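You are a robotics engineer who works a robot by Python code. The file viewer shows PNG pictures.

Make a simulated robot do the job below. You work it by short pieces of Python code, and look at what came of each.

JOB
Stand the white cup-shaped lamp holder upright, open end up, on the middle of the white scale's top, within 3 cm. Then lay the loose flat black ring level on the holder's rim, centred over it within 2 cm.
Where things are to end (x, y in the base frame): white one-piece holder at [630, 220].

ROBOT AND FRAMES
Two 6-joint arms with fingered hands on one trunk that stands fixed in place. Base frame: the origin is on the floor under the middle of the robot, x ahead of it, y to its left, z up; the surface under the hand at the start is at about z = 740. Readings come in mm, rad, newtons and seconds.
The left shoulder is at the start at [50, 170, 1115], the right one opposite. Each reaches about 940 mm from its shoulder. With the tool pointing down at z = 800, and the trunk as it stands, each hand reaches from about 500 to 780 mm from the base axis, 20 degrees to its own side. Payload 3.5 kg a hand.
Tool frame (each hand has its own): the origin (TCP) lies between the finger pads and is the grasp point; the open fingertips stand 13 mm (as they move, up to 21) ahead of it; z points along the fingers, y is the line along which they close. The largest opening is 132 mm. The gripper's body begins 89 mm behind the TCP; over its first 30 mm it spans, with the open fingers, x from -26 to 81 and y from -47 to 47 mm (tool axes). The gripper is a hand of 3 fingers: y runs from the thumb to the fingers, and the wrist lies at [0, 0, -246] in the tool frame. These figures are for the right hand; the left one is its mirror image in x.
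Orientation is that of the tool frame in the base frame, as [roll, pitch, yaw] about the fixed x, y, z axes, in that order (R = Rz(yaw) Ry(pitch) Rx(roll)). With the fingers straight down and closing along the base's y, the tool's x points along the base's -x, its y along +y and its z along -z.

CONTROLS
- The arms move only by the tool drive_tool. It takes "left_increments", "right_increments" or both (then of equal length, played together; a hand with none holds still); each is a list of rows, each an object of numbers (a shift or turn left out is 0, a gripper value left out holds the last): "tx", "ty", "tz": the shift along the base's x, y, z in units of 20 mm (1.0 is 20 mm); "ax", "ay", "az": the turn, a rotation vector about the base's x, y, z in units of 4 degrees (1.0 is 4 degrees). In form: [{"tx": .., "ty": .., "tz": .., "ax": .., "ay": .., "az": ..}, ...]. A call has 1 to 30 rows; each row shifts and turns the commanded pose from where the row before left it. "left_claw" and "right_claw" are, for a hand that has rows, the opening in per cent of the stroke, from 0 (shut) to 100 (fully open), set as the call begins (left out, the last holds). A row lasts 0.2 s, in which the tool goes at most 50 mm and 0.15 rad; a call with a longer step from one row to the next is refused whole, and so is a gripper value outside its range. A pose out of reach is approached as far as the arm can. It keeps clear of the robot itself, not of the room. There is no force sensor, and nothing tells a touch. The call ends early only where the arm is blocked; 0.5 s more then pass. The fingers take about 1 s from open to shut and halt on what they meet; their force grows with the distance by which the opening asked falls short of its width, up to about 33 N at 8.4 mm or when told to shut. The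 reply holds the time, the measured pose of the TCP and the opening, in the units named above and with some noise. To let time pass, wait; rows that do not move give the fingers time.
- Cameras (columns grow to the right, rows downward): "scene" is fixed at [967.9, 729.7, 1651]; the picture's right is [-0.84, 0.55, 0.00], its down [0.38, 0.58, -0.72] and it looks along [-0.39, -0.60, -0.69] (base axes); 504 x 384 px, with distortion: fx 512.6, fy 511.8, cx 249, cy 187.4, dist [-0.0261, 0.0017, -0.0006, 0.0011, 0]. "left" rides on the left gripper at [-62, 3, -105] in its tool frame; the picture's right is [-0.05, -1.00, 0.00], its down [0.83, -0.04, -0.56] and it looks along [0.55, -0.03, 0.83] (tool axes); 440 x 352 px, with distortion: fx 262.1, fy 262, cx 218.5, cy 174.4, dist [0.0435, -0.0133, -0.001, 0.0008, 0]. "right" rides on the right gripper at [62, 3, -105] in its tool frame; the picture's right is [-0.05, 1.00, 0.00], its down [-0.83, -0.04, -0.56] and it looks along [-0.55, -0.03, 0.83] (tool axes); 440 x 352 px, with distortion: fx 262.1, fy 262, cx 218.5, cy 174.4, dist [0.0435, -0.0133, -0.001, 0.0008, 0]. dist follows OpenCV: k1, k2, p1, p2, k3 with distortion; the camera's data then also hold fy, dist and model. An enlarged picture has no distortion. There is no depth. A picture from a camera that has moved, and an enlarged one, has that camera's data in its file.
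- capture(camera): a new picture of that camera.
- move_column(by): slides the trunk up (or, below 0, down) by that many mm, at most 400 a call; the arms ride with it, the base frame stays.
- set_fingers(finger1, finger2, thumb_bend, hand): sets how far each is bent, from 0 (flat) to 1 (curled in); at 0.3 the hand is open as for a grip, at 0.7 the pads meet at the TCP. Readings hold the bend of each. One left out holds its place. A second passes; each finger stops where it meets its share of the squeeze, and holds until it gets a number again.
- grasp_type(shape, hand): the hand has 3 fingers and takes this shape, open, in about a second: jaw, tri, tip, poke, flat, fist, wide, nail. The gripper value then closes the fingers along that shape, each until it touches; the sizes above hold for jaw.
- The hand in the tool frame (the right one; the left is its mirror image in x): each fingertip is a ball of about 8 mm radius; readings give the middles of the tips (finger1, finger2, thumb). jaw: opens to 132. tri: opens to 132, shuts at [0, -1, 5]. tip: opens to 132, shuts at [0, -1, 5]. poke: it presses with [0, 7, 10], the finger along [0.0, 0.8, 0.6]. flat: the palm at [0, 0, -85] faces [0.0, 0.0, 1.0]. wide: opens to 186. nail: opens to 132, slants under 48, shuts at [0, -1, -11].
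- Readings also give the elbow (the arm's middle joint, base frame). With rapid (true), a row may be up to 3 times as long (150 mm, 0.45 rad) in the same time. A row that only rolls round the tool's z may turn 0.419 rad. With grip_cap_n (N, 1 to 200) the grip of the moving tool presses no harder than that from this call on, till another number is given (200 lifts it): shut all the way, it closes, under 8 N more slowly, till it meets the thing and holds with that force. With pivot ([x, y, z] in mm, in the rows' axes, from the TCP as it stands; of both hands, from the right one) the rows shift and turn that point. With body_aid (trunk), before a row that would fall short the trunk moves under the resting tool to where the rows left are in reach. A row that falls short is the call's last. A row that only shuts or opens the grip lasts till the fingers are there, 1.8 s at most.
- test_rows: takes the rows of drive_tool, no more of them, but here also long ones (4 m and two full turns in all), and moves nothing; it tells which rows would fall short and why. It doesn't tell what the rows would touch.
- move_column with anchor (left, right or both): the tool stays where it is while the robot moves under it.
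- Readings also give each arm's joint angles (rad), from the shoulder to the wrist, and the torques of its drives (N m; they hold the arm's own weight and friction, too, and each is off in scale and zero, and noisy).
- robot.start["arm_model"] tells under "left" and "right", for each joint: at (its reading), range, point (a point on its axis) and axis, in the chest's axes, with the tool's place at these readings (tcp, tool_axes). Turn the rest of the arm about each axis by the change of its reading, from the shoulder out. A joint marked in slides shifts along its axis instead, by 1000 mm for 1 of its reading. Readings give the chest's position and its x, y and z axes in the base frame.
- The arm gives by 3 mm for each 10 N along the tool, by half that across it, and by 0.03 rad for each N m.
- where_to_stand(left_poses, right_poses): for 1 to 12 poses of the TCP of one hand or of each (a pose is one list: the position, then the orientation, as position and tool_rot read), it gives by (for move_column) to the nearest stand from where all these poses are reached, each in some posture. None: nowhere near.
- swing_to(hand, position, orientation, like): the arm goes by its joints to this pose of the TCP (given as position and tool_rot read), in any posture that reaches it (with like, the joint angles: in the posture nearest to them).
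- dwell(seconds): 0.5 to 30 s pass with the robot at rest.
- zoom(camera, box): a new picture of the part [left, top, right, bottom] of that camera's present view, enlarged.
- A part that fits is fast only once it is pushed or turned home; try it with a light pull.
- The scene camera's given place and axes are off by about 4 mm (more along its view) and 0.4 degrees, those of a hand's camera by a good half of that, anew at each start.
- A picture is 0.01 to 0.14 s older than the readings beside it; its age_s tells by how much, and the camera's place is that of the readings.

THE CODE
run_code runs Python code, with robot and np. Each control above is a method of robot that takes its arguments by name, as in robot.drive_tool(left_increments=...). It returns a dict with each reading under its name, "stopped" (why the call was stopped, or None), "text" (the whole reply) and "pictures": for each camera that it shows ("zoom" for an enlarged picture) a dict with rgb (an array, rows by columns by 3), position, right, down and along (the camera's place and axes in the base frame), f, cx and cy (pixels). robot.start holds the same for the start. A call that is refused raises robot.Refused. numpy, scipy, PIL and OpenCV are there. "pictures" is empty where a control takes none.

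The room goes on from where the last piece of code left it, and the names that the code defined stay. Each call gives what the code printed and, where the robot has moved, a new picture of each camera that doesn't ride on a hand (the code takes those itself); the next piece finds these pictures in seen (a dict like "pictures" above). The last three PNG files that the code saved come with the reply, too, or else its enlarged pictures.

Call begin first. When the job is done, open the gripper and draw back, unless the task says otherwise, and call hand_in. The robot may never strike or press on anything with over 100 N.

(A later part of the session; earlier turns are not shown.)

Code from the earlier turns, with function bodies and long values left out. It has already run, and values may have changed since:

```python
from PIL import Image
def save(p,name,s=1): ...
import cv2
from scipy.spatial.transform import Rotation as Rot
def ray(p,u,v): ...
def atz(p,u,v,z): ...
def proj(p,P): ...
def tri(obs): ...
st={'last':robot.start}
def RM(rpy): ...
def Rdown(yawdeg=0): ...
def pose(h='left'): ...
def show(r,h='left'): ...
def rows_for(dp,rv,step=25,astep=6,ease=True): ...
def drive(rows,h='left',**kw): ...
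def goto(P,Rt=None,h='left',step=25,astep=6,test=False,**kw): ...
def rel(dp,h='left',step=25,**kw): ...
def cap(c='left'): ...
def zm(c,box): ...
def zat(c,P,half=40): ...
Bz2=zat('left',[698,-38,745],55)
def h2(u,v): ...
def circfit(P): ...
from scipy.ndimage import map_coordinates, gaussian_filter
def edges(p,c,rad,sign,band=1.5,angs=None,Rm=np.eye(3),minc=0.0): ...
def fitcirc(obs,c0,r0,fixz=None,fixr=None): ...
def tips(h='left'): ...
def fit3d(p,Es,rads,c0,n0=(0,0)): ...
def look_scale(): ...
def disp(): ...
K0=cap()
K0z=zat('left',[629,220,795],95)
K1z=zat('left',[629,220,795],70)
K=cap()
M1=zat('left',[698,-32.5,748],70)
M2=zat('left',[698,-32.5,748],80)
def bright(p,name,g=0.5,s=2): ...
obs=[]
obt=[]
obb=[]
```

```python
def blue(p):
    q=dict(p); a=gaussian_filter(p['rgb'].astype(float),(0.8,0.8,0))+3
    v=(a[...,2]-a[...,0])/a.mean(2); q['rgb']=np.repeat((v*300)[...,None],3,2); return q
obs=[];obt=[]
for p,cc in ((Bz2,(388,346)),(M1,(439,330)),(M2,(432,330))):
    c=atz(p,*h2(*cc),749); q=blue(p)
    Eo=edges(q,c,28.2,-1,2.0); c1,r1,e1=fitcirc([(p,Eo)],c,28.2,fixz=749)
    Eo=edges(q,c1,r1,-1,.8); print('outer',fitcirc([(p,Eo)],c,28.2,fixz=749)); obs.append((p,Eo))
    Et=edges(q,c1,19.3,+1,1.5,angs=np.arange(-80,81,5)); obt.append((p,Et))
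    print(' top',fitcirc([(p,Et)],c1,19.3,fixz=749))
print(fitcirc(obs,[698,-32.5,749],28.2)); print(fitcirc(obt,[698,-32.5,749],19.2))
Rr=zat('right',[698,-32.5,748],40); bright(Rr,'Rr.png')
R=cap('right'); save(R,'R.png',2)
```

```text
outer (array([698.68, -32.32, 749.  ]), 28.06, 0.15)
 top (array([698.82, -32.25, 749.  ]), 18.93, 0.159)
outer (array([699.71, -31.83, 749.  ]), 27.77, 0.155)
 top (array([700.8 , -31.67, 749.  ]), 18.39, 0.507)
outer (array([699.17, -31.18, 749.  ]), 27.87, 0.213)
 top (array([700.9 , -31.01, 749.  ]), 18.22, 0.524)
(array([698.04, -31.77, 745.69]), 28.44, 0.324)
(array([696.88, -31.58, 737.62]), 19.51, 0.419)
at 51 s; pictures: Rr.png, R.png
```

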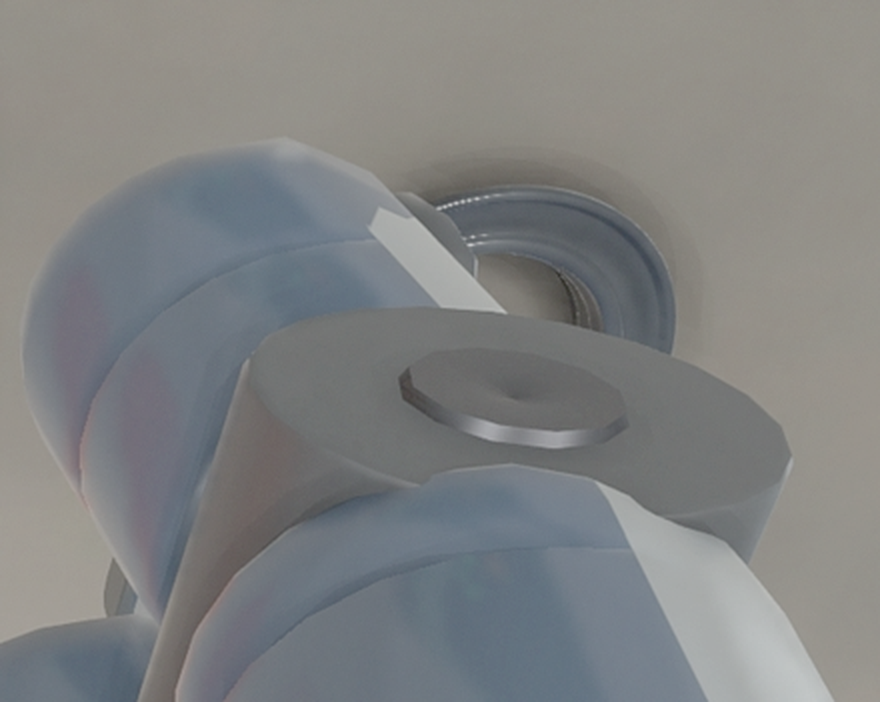

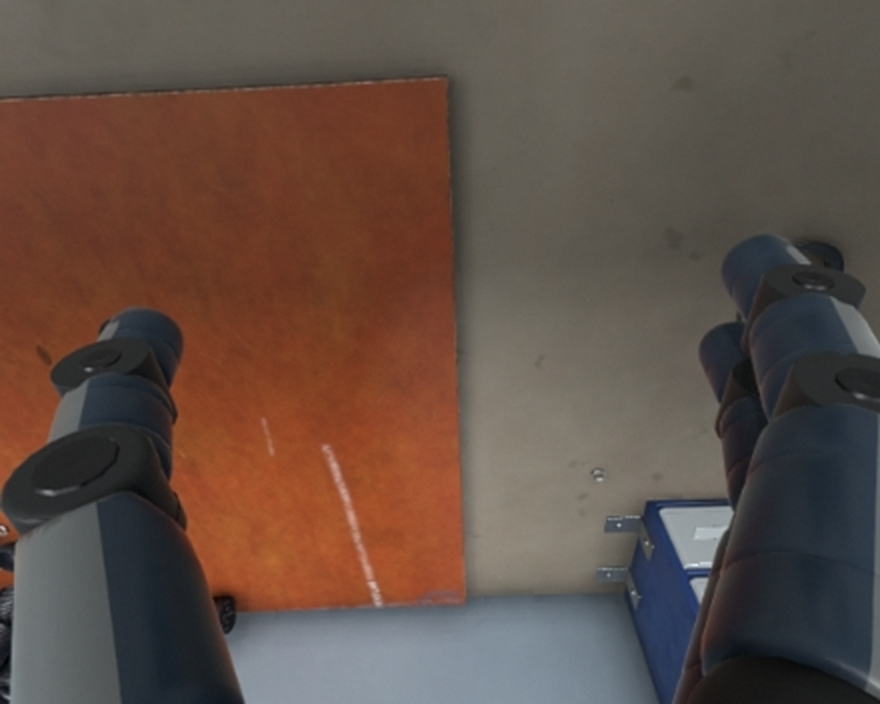

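```python
def Rview(yaw,th): return Rdown(yaw)@Rot.from_euler('y',-th,degrees=True).as_matrix()
Rv=Rview(60,30); print(Rv.round(2))
r=goto([605,-195,900],Rv,h='right',test=True)
if 'every row' in r['text']:
    goto([605,-195,900],Rv,h='right')
    r=goto([605,-195,795],Rv,h='right',test=True)
    if 'every row' in r['text']: goto([605,-195,795],Rv,h='right',step=20)
print(st['last']['right_joint angles'])
R=cap('right'); save(R,'R.png',2)
Rr=zat('right',[698,-32,748],45); bright(Rr,'Rr.png')
```

```text
[[-0.43 -0.87  0.25]
 [-0.75  0.5   0.43]
 [-0.5   0.   -0.87]]
every row is in reach
right fingertips at the last pose, as now bent (base frame): [[537.0, -165.0, 890.0], [547.0, -147.0, 902.0], [671.0, -231.0, 897.0]]
t 55.3 pos [605.0, -195.5, 899.8] rot [3.141, 0.527, -2.096] w 131.9 stopped None
every row is in reach
right fingertips at the last pose, as now bent (base frame): [[537.0, -164.0, 785.0], [547.0, -146.0, 797.0], [671.0, -230.0, 792.0]]
t 57.2 pos [606.8, -194.2, 796.4] rot [3.14, 0.52, -2.096] w 131.9 stopped None
[0.257, 1.372, 0.0, 0.101, 0.525, -1.265, -3.007]
at 57 s; pictures: scene, R.png, Rr.png
```

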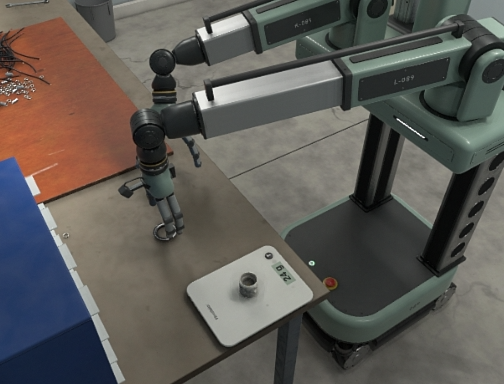

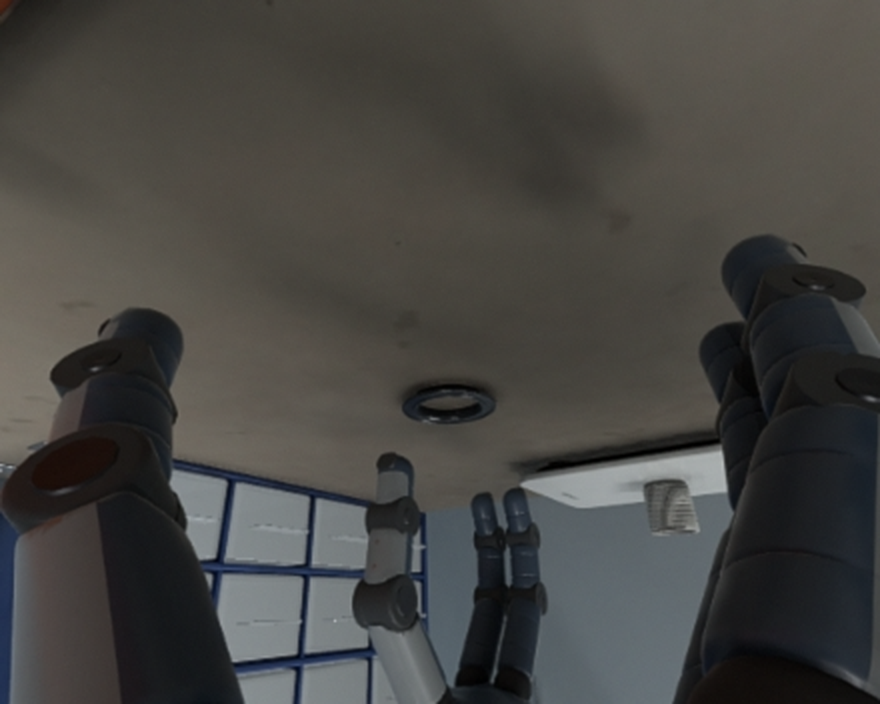

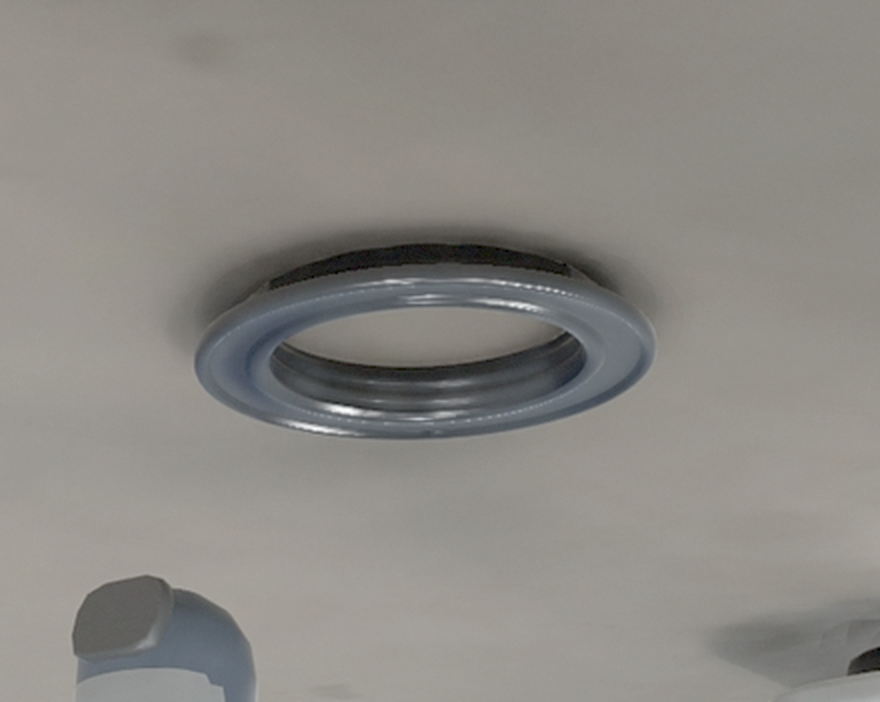

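```python
def flip(p,name,g=0.6,s=2):
    im=np.clip((p['rgb'][::-1,::-1]/255.)**g*255,0,255).astype(np.uint8); Image.fromarray(im).resize((im.shape[1]*s,im.shape[0]*s),Image.LANCZOS).save(name)
Rg2=Rot.from_euler('x',0.8,degrees=True).as_matrix()@Rdown(0)
goto([699,-32.8,775],Rg2,step=10,left_claw=55)
rel([0,0,-14],step=5)
print(tips().round(1))
N=zat('left',[698,-32,748],115); bright(N,'N.png',0.6)
Rr=zat('right',[698,-32,755],60); flip(Rr,'Rr.png')
q=blue(N); c=np.array([698.5,-31.8,746]); Eo=edges(q,c,28.3,-1,2.0); print(fitcirc([(N,Eo)],c,28.3,fixr=28.3),fitcirc([(N,Eo)],c,28.3,fixz=746))
```

```text
t 58.7 pos [699.7, -31.9, 775.4] rot [3.13, -0.004, -3.139] w 70.1 stopped None
t 59.9 pos [699.3, -33.4, 763.6] rot [3.13, -0.004, -3.139] w 72.7 stopped None
[[710.9  10.  758.5]
 [686.9  10.2 758.2]
 [699.6 -78.5 759.1]]
(array([698.99, -32.18, 747.7 ]), 28.3, 0.206) (array([698.08, -32.21, 746.  ]), 28.7, 0.21)
at 60 s; pictures: scene, N.png, Rr.png
```

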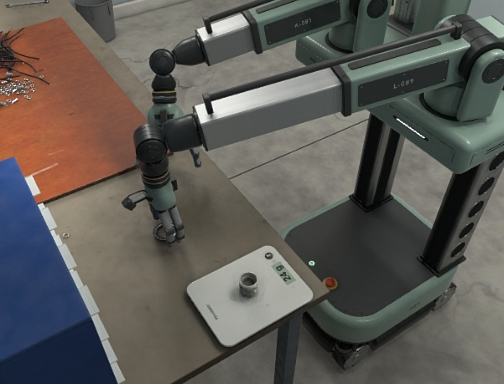

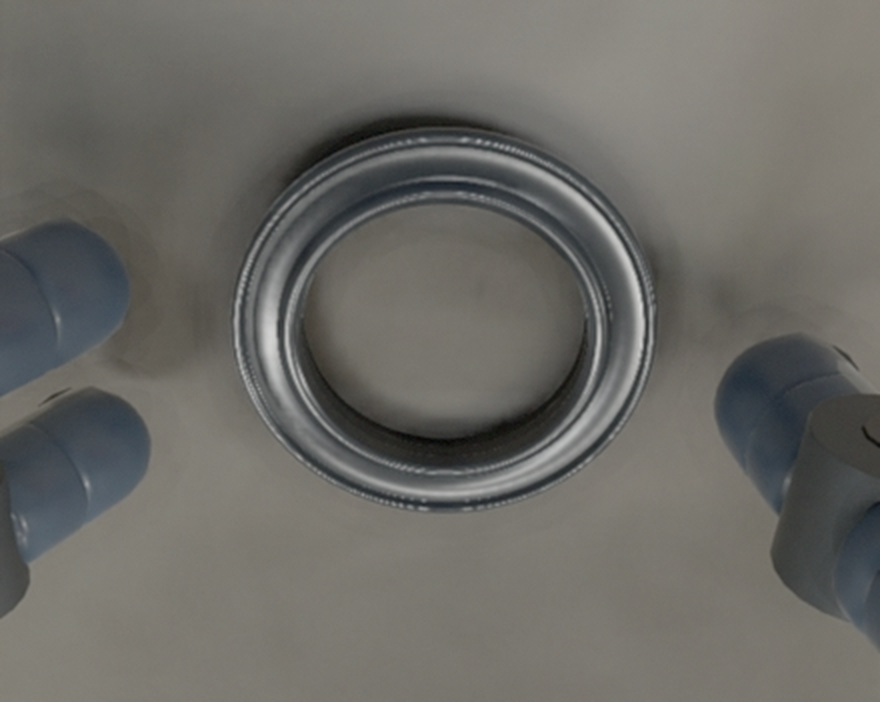

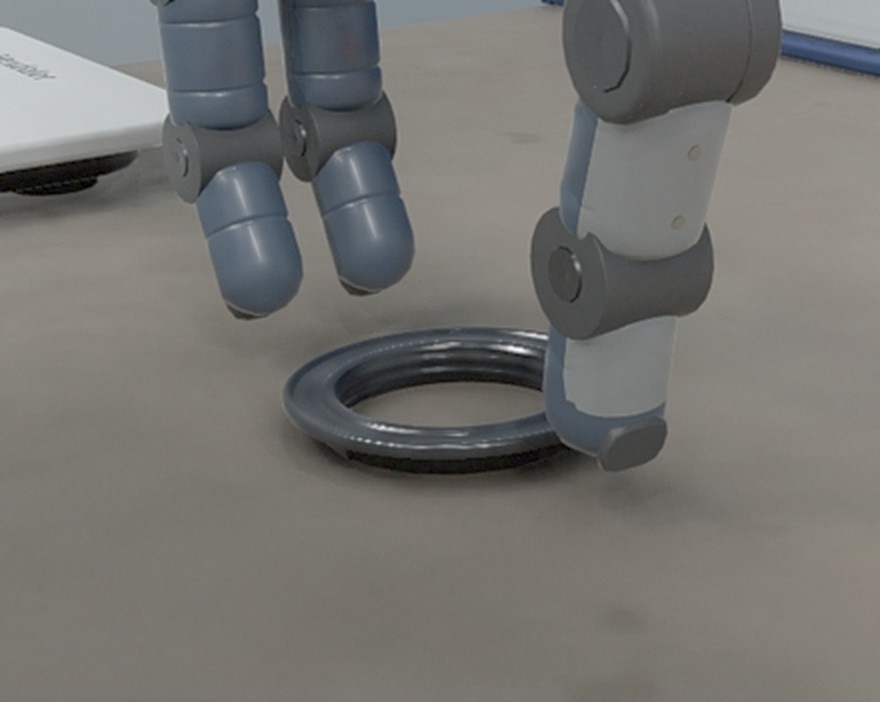

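```python
print(proj(N,tips())*2+.5)
rel([0.5,-0.8,-7.5],step=3,left_claw=50)
print(tips().round(1), st['last']['left_joint torques'])
N=zat('left',[698,-32,748],115); bright(N,'N.png',0.6)
Rr=zat('right',[698,-32,755],60); flip(Rr,'Rr.png')
q=blue(N); c=np.array([698.5,-31.8,747]); Eo=edges(q,c,28.3,-1,2.0); print(fitcirc([(N,Eo)],c,28.3,fixr=28.3),fitcirc([(N,Eo)],c,28.3,fixz=746))
```

```text
[[ 87.43458062 277.33366783]
 [113.22429179 445.36425653]
 [813.43888773 399.51104572]]
t 61.1 pos [699.5, -32.7, 754.0] rot [3.13, -0.004, -3.139] w 65.9 stopped None
[[711.3   8.6 748.3]
 [687.5   7.7 748.3]
 [699.4 -75.  750.3]] [-0.51, 14.06, -0.16, -5.1, -0.13, 0.17, -0.06]
(array([697.53, -32.28, 745.23]), 28.3, 0.637) (array([697.92, -32.23, 746.  ]), 28.07, 0.696)
at 61 s; pictures: scene, N.png, Rr.png
```

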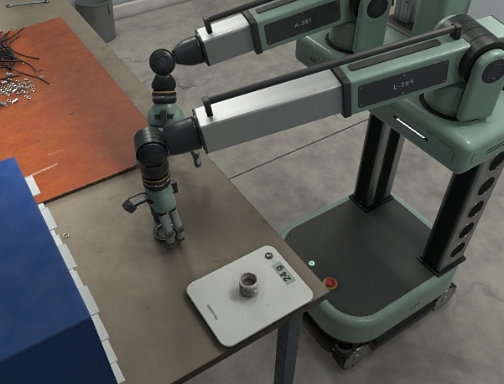

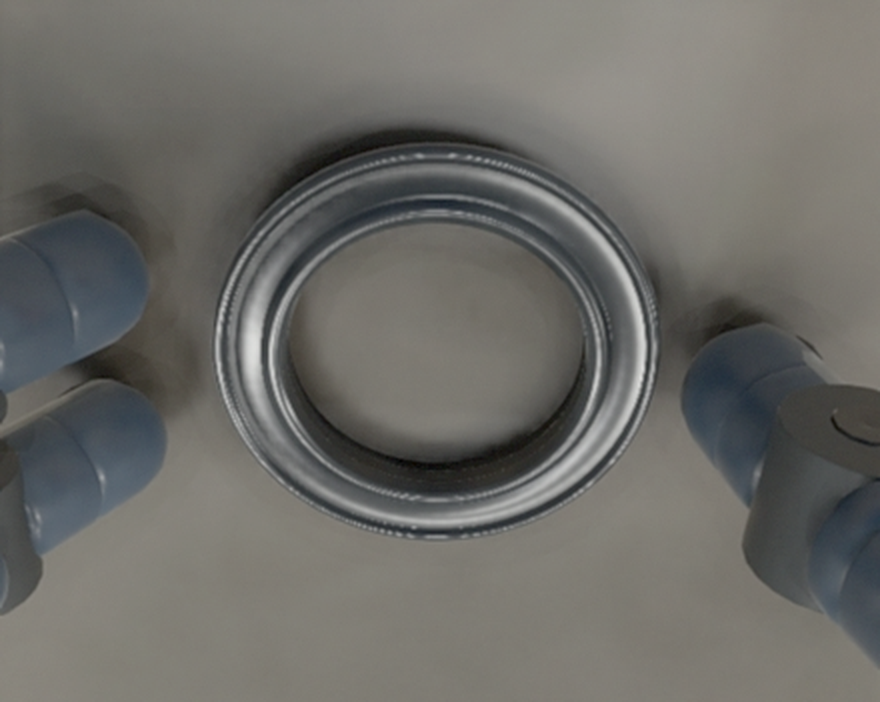

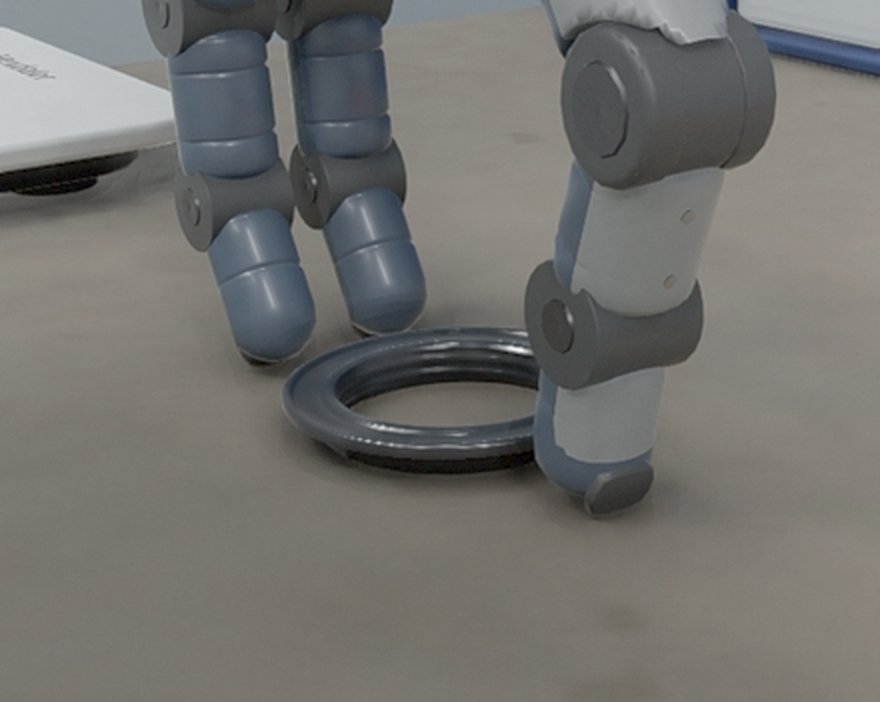

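```python
Rr0=Rr
rel([0,-2,0])
Rr1=zat('right',[698,-32,755],60)
rel([0,0,-0.8])
print(tips().round(1), st['last']['left_joint torques'])
N=zat('left',[698,-32,748],115); bright(N,'N.png',0.6)
Rr=zat('right',[698,-32,755],60); flip(Rr,'Rr.png')
def shift(a,b,box):
    l,t,r_,bt=[int(x/2) for x in box]
    A_=cv2.cvtColor(np.ascontiguousarray(a['rgb'][::-1,::-1]),cv2.COLOR_RGB2GRAY).astype(np.float32)
    B_=cv2.cvtColor(np.ascontiguousarray(b['rgb'][::-1,::-1]),cv2.COLOR_RGB2GRAY).astype(np.float32)
    res=cv2.matchTemplate(B_,A_[t:bt,l:r_],cv2.TM_CCOEFF_NORMED); y,x=np.unravel_index(res.argmax(),res.shape)
    def sub(m,c,p): return 0.5*(m-p)/(m-2*c+p)
    return round(x-l+sub(res[y,x-1],res[y,x],res[y,x+1]),2), round(y-t+sub(res[y-1,x],res[y,x],res[y+1,x]),2)
for bx in [(560,30,770,190),(170,120,400,260),(280,380,480,480)]:
    print(shift(Rr0,Rr1,bx),shift(Rr1,Rr,bx))
```

```text
t 61.8 pos [699.5, -33.0, 753.6] rot [3.13, -0.004, -3.139] w 65.9 stopped None
t 62.6 pos [699.3, -33.6, 754.7] rot [3.13, 0.001, 3.142] w 65.7 stopped None
[[711.5   7.3 749.9]
 [687.    7.8 750.8]
 [699.1 -75.9 751. ]] [-0.56, 13.08, -0.34, -3.89, -0.18, 0.3, -0.1]
(np.float64(-2.1), np.float64(3.56)) (np.float64(0.74), np.float64(-2.98))
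(np.float64(-2.94), np.float64(2.12)) (np.float64(-0.07), np.float64(-4.87))
(np.float64(-3.74), np.float64(0.01)) (np.float64(1.23), np.float64(-3.26))
at 63 s; pictures: scene, N.png, Rr.png
```

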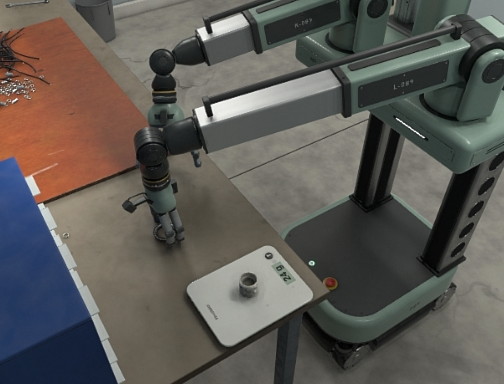

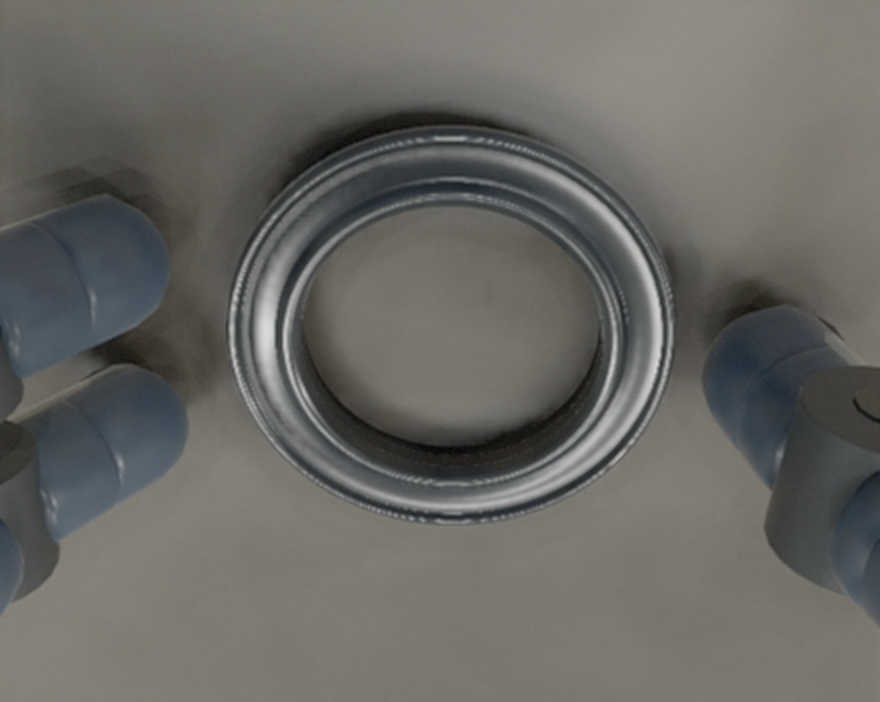

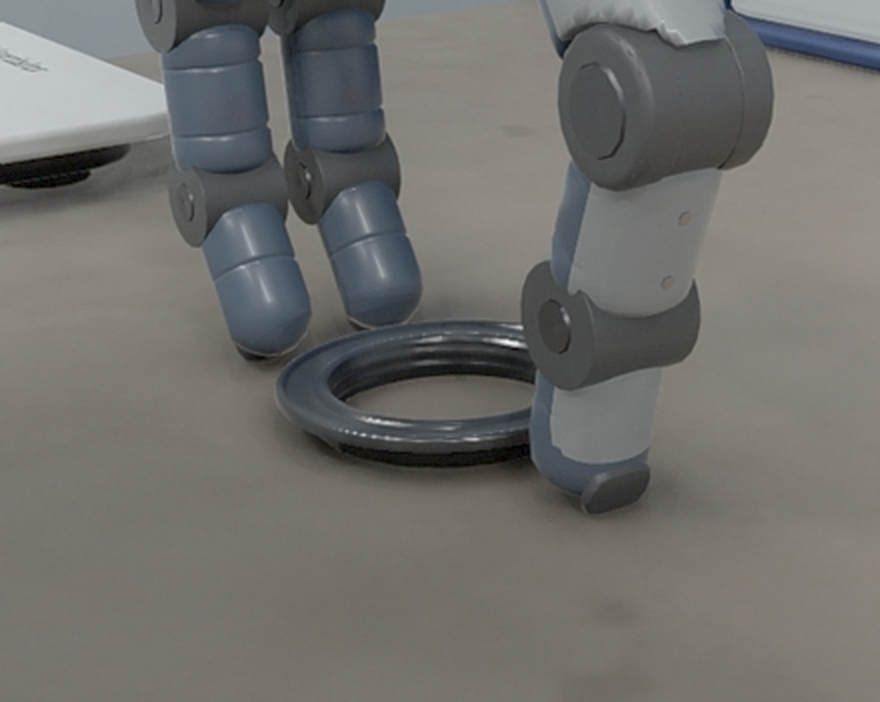

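```python
r=drive([{}]*2,left_claw=0,grip_cap_n=5)
r=robot.dwell(seconds=1); st['last']=r; show(r)
print(r['left_fingertips'],r['left_joint torques'])
LB=[105,55,325,231]
N=zm('left',LB); bright(N,'N.png',0.6)
Rr=zat('right',[698,-32,755],60); flip(Rr,'Rr.png')
Sz=zat('scene',[698,-32,755],36); bright(Sz,'Sz.png',0.7)
```

```text
t 63.7 pos [699.9, -34.1, 755.3] rot [3.133, 0.004, 3.14] w 50.5 stopped None
t 64.7 pos [699.8, -34.2, 754.9] rot [3.131, 0.003, 3.14] w 50.8 stopped None
[[-12.7, 31.9, 5.0], [12.5, 31.9, 4.2], [-0.2, -35.9, 3.7]] [0.36, 13.15, -0.38, -4.95, -0.34, -0.01, -0.11]
at 65 s; pictures: scene, N.png, Rr.png, Sz.png
```

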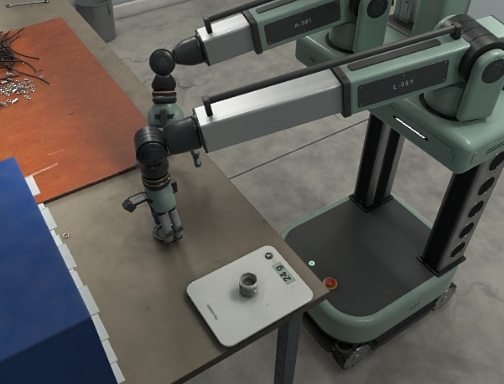

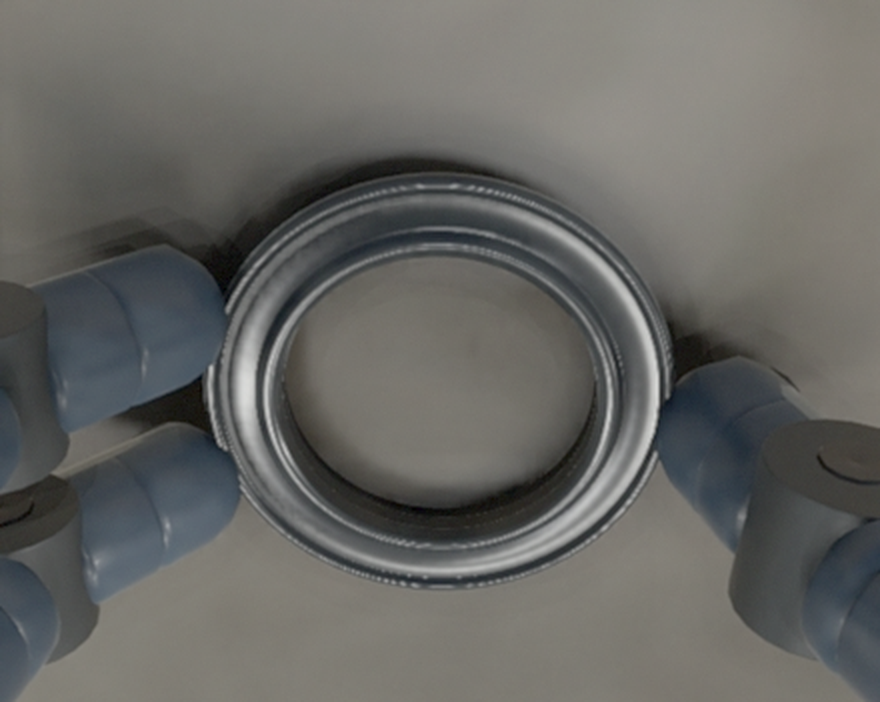

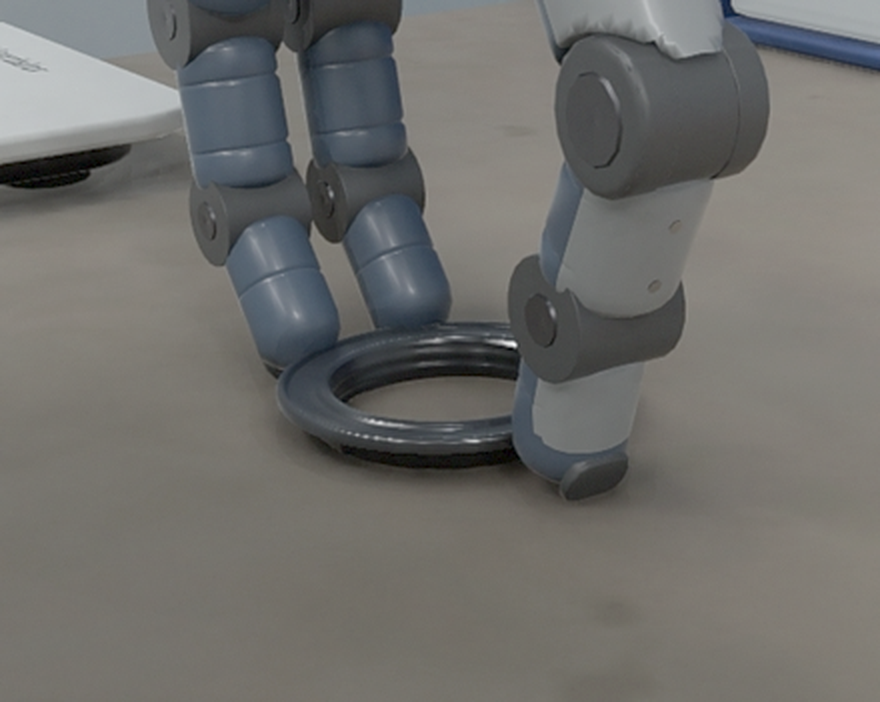

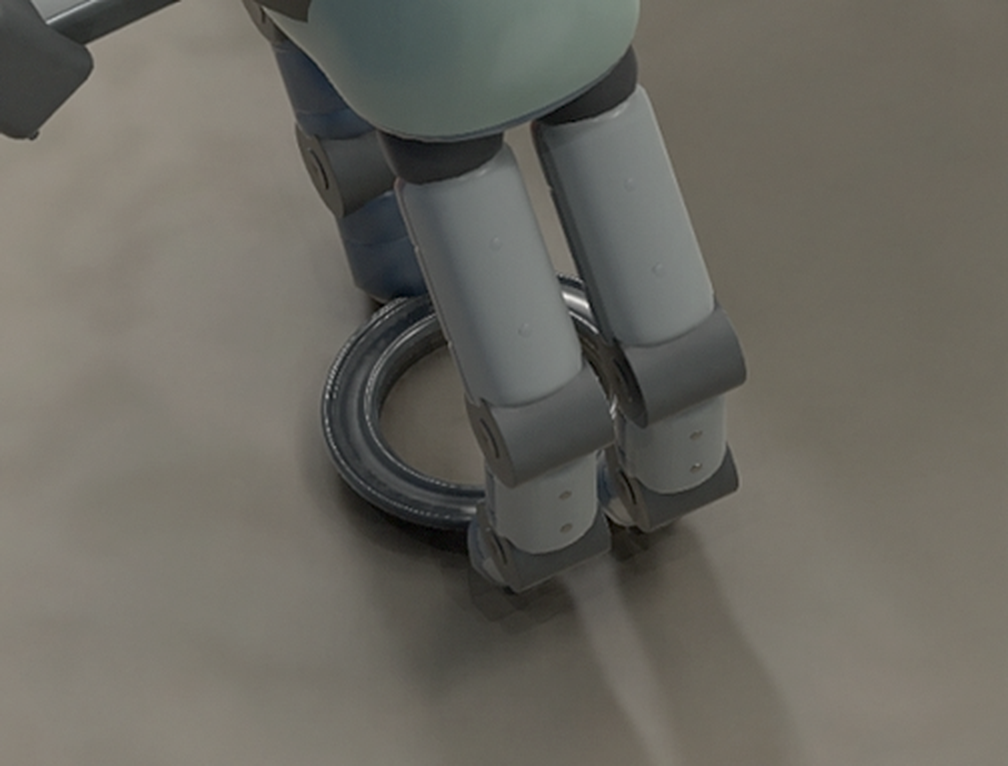

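```python
N0=N; pN0=pose()
rel([0,0,8],step=3)
r=robot.dwell(seconds=1); st['last']=r; show(r)
N=zm('left',LB); bright(N,'N.png',0.6)
Rr=zat('right',[698,-32,760],60); flip(Rr,'Rr.png')
```

```text
t 66.0 pos [700.8, -34.7, 760.4] rot [3.128, 0.002, 3.141] w 39.8 stopped None
t 67.0 pos [700.9, -35.8, 762.1] rot [3.128, 0.002, 3.141] w 36.4 stopped None
at 67 s; pictures: scene, N.png, Rr.png
```

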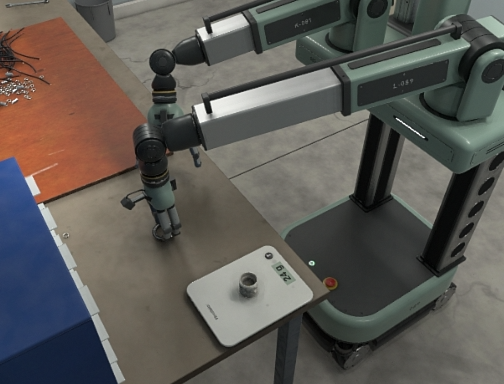

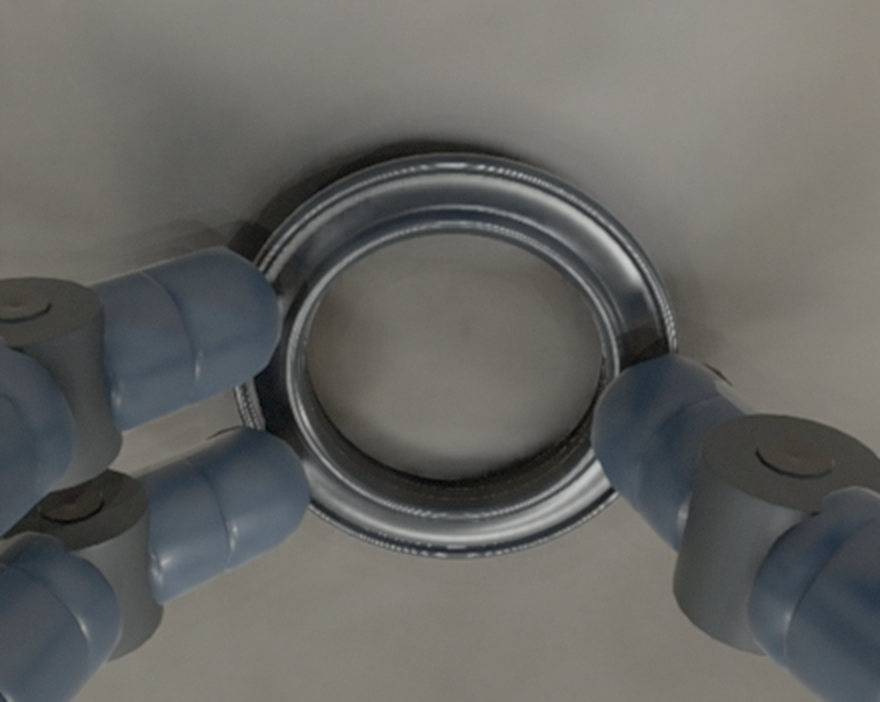

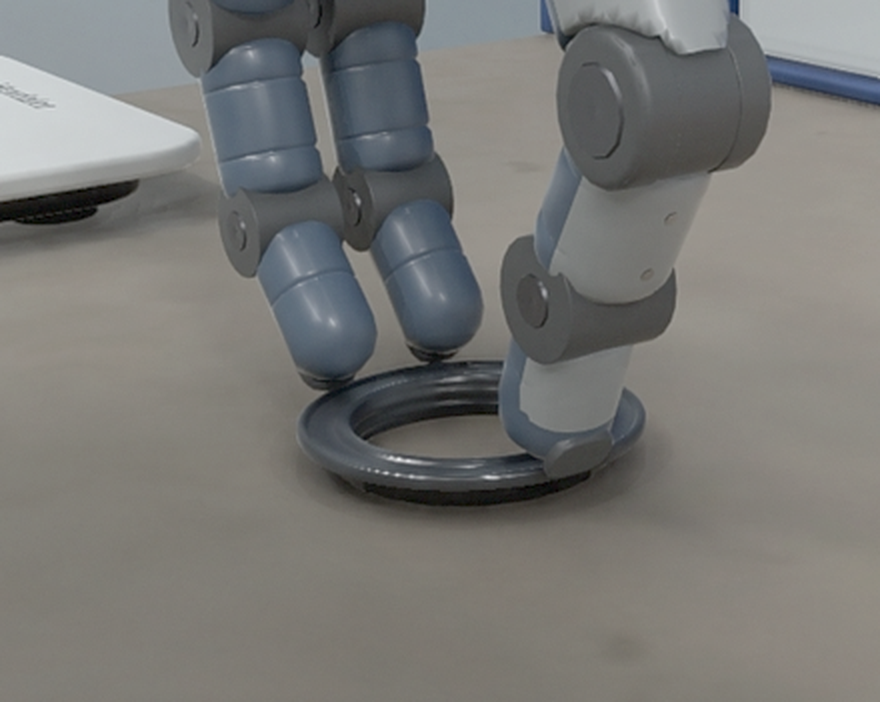

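```python
drive([{}]*3,left_claw=55)
rel([0,0,35],step=12)
r=robot.grasp_type(shape='nail',hand='left'); st['last']=r; show(r); print(r['left_fingertips'])
RB=None
ims=[];ims2=[]
for c in (50,42,36,30,22,12):
    r=robot.drive_tool(left_increments=[{}]*3,left_claw=c,grip_cap_n=30); st['last']=r
    print(c,r['left_gripper_width'],r['left_fingertips'],r['left_bend'])
    ims.append(zat('right',pose()[0],60)['rgb'][::-1,::-1]); ims2.append(zm('left',LB)['rgb'])
def grid(ims,name,g=0.6,n=3):
    a=np.vstack([np.hstack(ims[i:i+n]) for i in range(0,len(ims),n)])
    Image.fromarray(np.clip((a/255.)**g*255,0,255).astype(np.uint8)).save(name)
grid(ims,'g1.png'); grid(ims2,'g2.png')
```

```text
t 68.4 pos [701.2, -35.5, 761.1] rot [3.128, 0.002, 3.141] w 72.3 stopped None
t 69.8 pos [699.5, -34.6, 795.2] rot [3.128, 0.002, 3.141] w 72.3 stopped None
t 70.7 pos [699.6, -34.6, 795.3] rot [3.128, 0.002, 3.141] w 131.1 stopped None
[[-11.7, 73.7, 4.3], [12.2, 74.0, 4.8], [0.0, -74.6, 4.1]]
50 66.4 [[-12.0, 38.9, 1.7], [12.6, 37.9, 1.3], [-0.8, -39.4, 0.7]] [0.53, 0.53, 0.46]
42 54.8 [[-12.2, 34.6, -5.1], [12.1, 34.2, -6.6], [0.2, -36.9, -5.8]] [0.56, 0.56, 0.42]
36 48.0 [[-11.5, 32.1, -11.2], [11.8, 31.2, -10.6], [0.0, -32.3, -11.6]] [0.59, 0.59, 0.42]
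30 38.7 [[-11.7, 26.9, -10.5], [12.6, 27.1, -11.0], [0.0, -28.8, -11.8]] [0.63, 0.63, 0.46]
22 26.5 [[-12.0, 21.7, -10.9], [12.1, 22.4, -11.1], [0.0, -24.3, -11.8]] [0.67, 0.66, 0.5]
12 14.9 [[-11.4, 16.6, -10.0], [12.0, 15.1, -11.5], [-0.2, -17.3, -12.5]] [0.71, 0.71, 0.55]
at 80 s; pictures: scene, g1.png, g2.png
```

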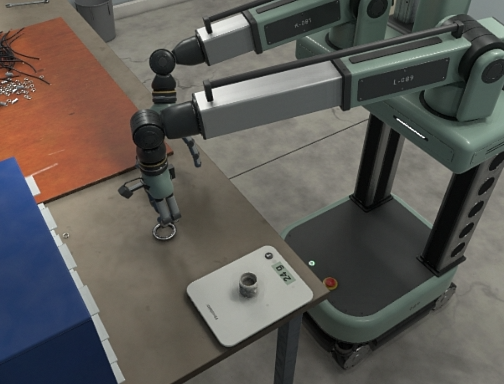

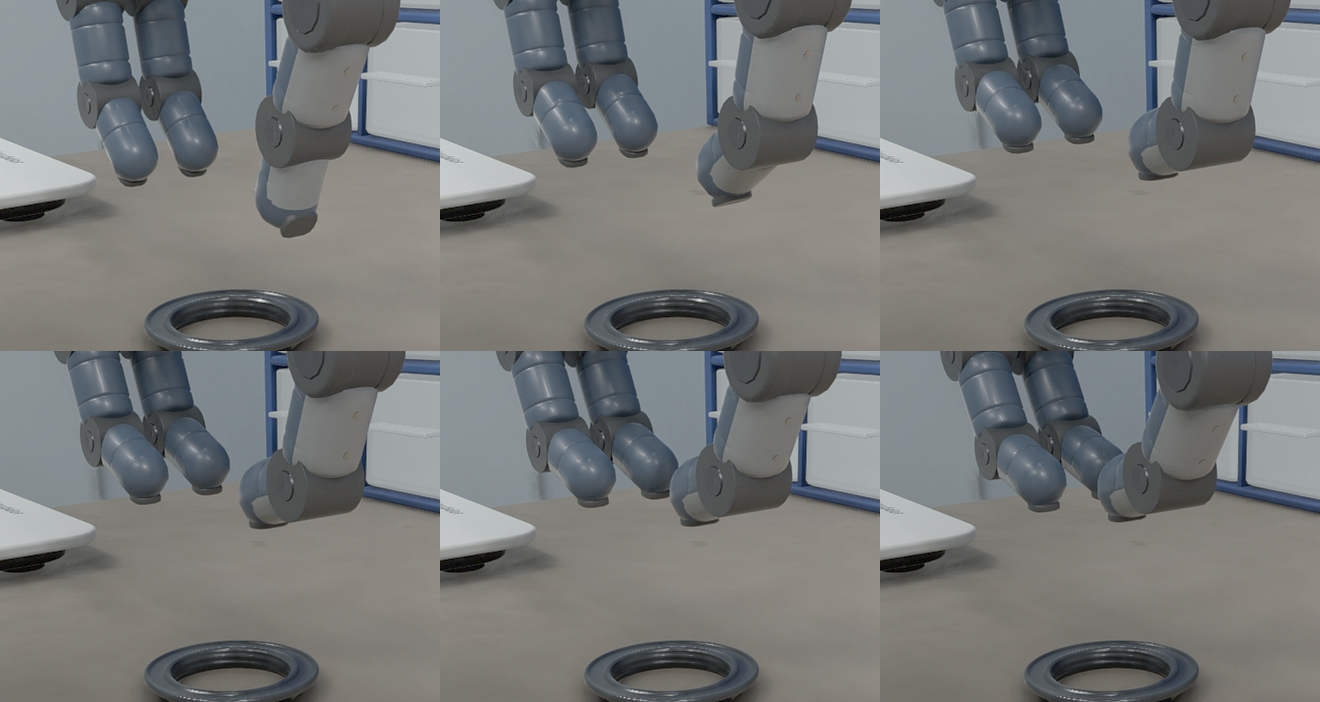

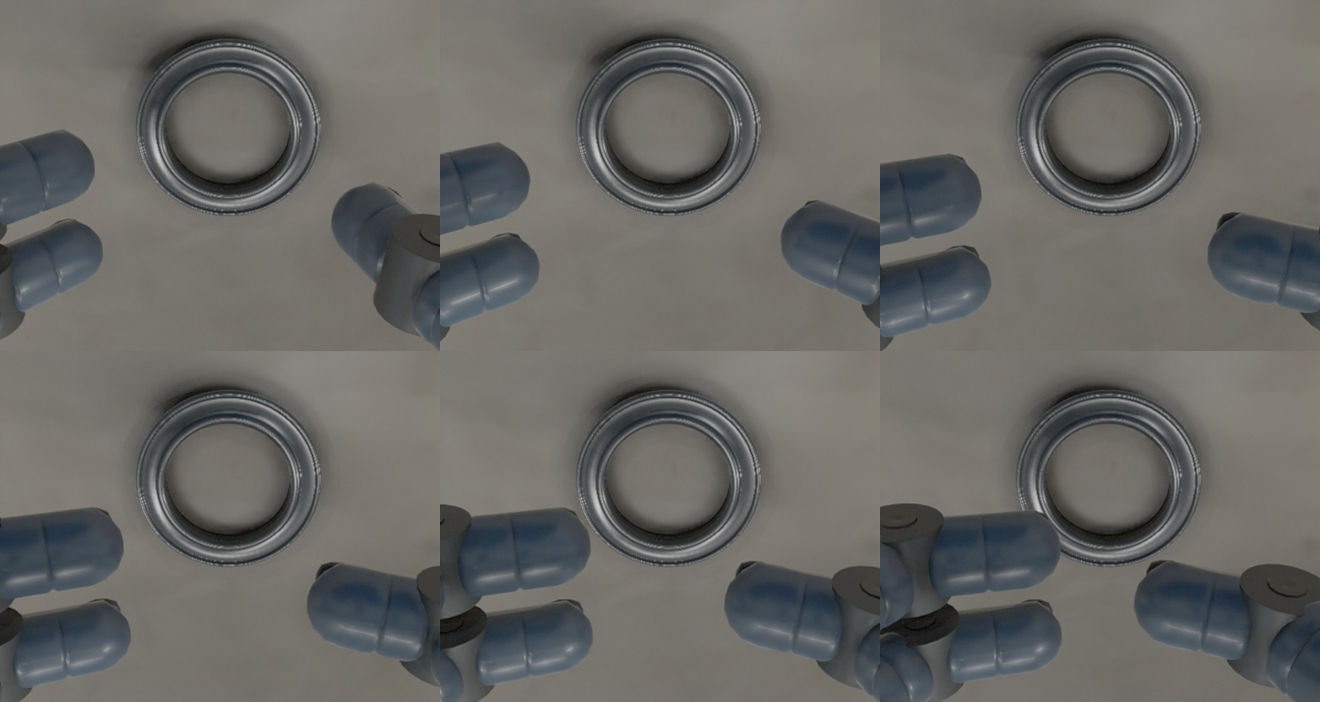

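```python
r=goto([700,-34,850],Rdown(60),test=True)
if 'every row' in r['text']: goto([700,-34,850],Rdown(60))
prof={}
def profile(shape,c):
    if st['last']['left_shape']!=shape:
        st['last']=robot.grasp_type(shape=shape,hand='left')
    r=robot.drive_tool(left_increments=[{}]*3,left_claw=c); st['last']=r
    print(shape,c,r['left_gripper_width'],r['left_fingertips'],r['left_bend'])
    p=zat('right',pose()[0]+[0,0,5],52); prof[(shape,c)]=(p,tips(),pose()); return p['rgb'][::-1,::-1]
ims=[profile('nail',c) for c in (44,36,30)]+[profile('jaw',c) for c in (39,)]
a=np.vstack([np.hstack(ims[:2]),np.hstack(ims[2:])])
im=np.clip((a/255.)**.7*255,0,255).astype(np.uint8); Image.fromarray(im).resize((im.shape[1]*2,im.shape[0]*2),Image.LANCZOS).save('g1.png')
print(prof[('jaw',39)][0]['f'], np.linalg.norm(prof[('jaw',39)][0]['position']-pose()[0]))
```

```text
every row is in reach
left fingertips at the last pose, as now bent (base frame): [[692.0, -15.0, 862.0], [680.0, -36.0, 862.0], [715.0, -42.0, 863.0]]
t 82.7 pos [700.3, -33.1, 850.7] rot [3.138, 0.004, -2.098] w 15.6 stopped None
nail 44 57.2 [[-11.7, 37.3, -3.8], [11.6, 36.7, -3.6], [-0.3, -37.4, -5.8]] [0.54, 0.54, 0.42]
nail 36 47.9 [[-11.9, 29.9, -11.0], [11.8, 30.6, -11.1], [-0.1, -32.2, -11.7]] [0.6, 0.59, 0.42]
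nail 30 37.7 [[-12.3, 27.0, -10.9], [11.9, 26.9, -11.1], [0.1, -28.8, -12.6]] [0.63, 0.63, 0.44]
jaw 39 50.4 [[-11.9, 33.6, 6.3], [11.5, 33.2, 4.9], [1.0, -35.1, 4.5]] [0.54, 0.55, 0.55]
1115.3 292.3566828379334
at 90 s; pictures: scene, g1.png
```

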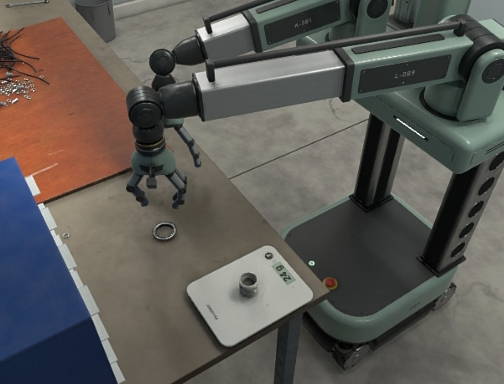

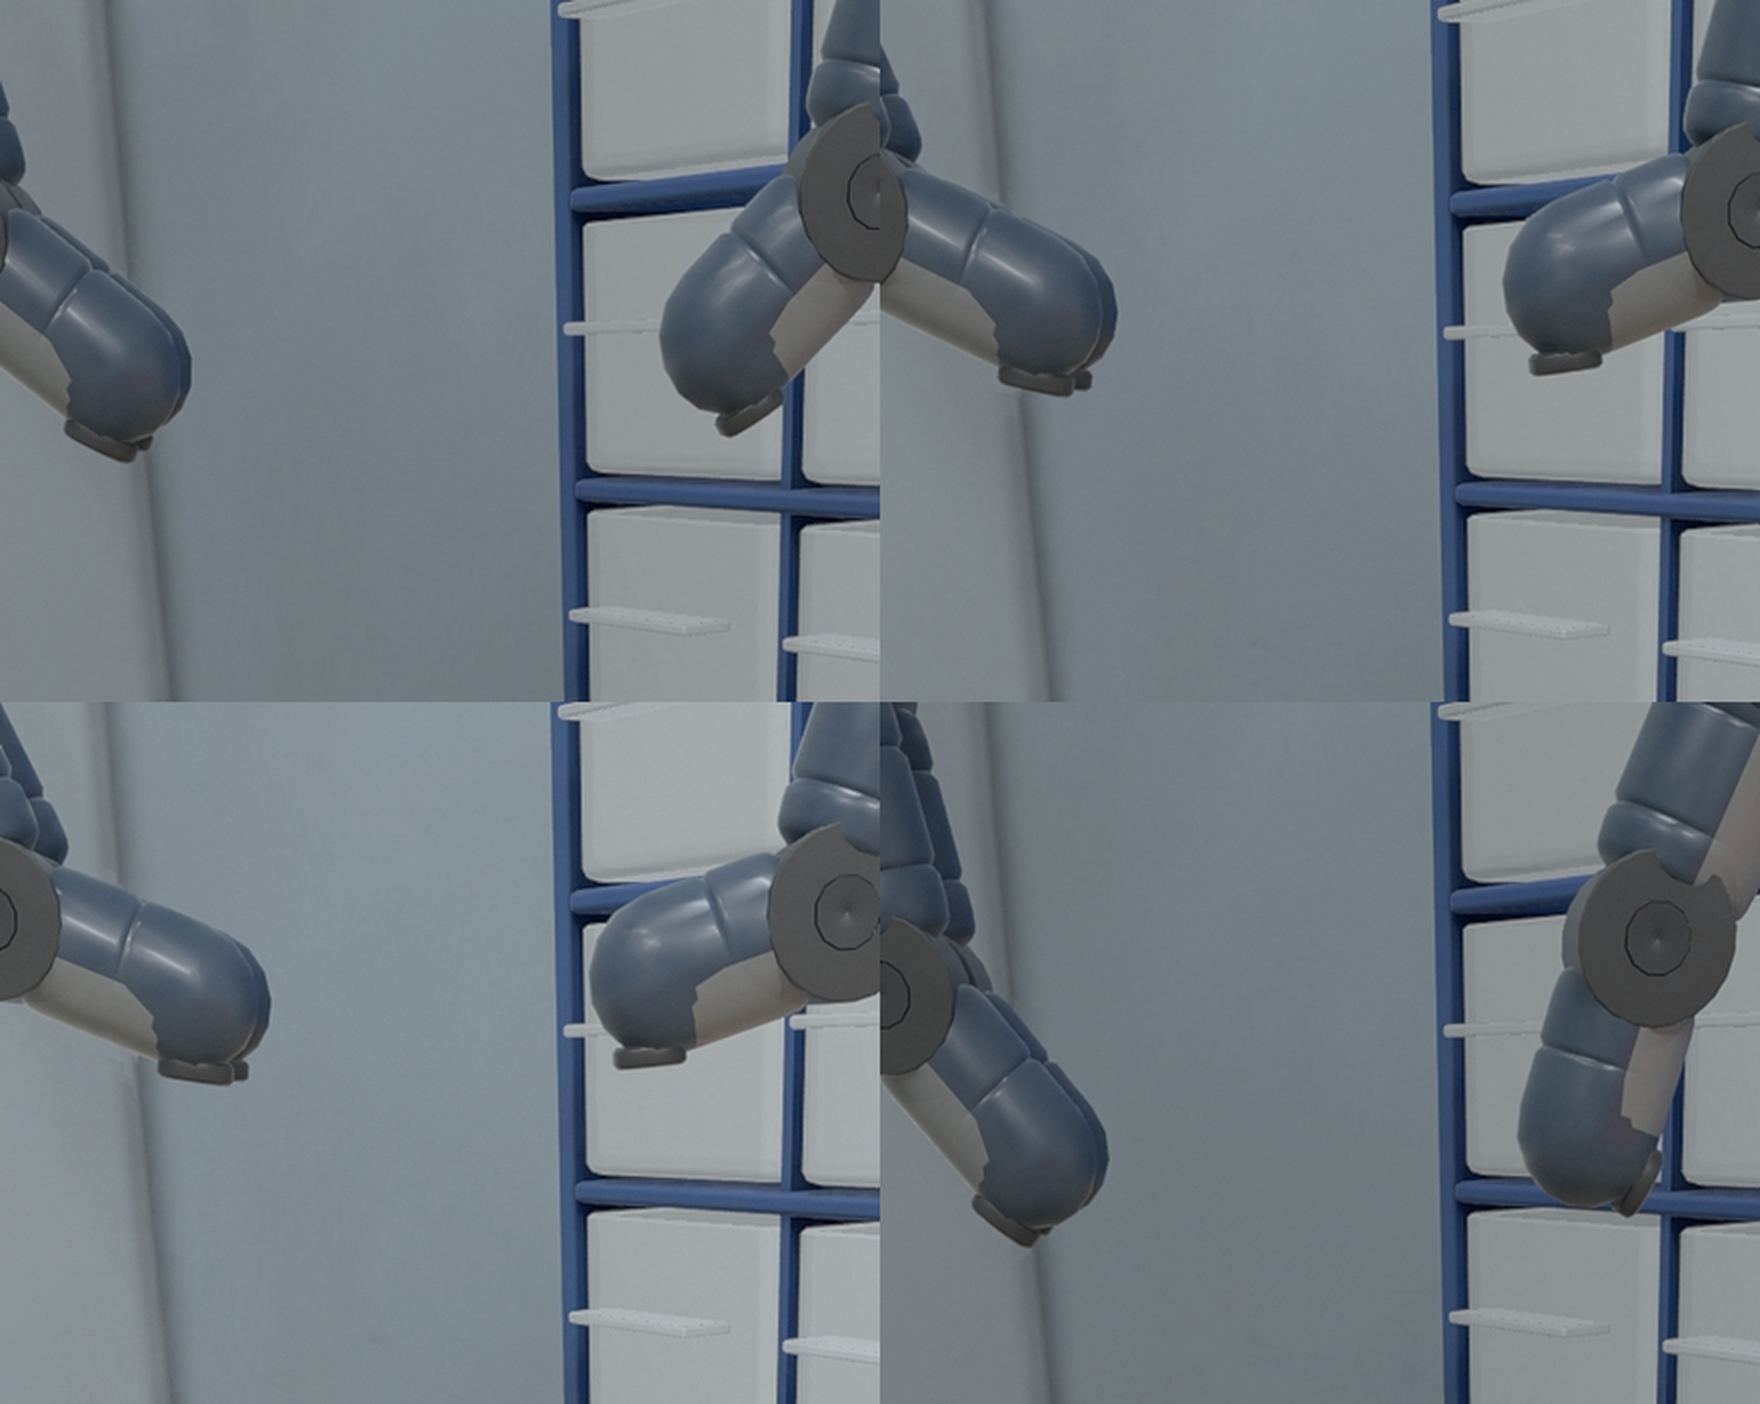

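```python
def unflip(p,u,v):
    H_,W_=p['rgb'].shape[:2]; return (W_-1-(u/2-.25), H_-1-(v/2-.25))
def onplane(p,u,v,P0,n):
    o,d=ray(p,u,v); return o+d*((P0-o)@n)/(d@n)
p,tp,(pp,RR)=prof[('nail',36)]
for name,(u,v),xo in [('finger near nail bottom',(1068-880,397),12),('finger far',(1088-880,391),-12),('thumb',(1534-880,376),0),('ball f',(1036-880,305),12),('ball t',(1570-880,285),0),('ball t top nail',(1530-880,353),0)]:
    P=onplane(p,*unflip(p,u,v),pp+RR[:,0]*xo,RR[:,0]); print(name,P.round(1),((P-pp)@RR).round(1))
st['last']=robot.grasp_type(shape='nail',hand='left')
drive([{}]*3,left_claw=47)
print(st['last']['left_fingertips'])
goto([700,-33,785],Rdown(60),step=15)
N=zat('left',[700,-33,747],90); bright(N,'N.png',0.6)
q=blue(N); c=np.array([700,-33,747.]); 
for k in range(3):
    Eo=edges(q,c,28.3,-1,3.0 if k<2 else 1.0); c,r_,e=fitcirc([(N,Eo)],c,28.3,fixz=747)
print(c,r_,e,fitcirc([(N,Eo)],c,28.3,fixr=28.3))
```

```text
finger near nail bottom [669.8 -29.2 851.5] [12.  28.3 -0.8]
finger far [682.2  -8.7 851.7] [-12.   28.   -0.9]
thumb [722.5 -46.  852. ] [ -0.  -25.7  -1.4]
ball f [667.5 -27.9 860.8] [ 12.   31.  -10.1]
ball t [726.1 -48.2 861.4] [ -0.  -29.8 -10.8]
ball t top nail [722.1 -45.8 854.4] [ -0.  -25.2  -3.8]
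t 92.5 pos [700.3, -33.1, 850.7] rot [3.138, 0.004, -2.098] w 62.7 stopped None
[[-12.2, 37.9, -0.8], [12.2, 38.4, -0.8], [-0.1, -40.0, -2.0]]
t 94.3 pos [701.1, -34.3, 785.8] rot [-3.137, -0.005, -2.091] w 62.0 stopped None
[699.34 -32.16 747.  ] 28.43 0.393 (array([699.49, -31.89, 747.71]), 28.3, 0.393)
at 94 s; pictures: scene, N.png
```

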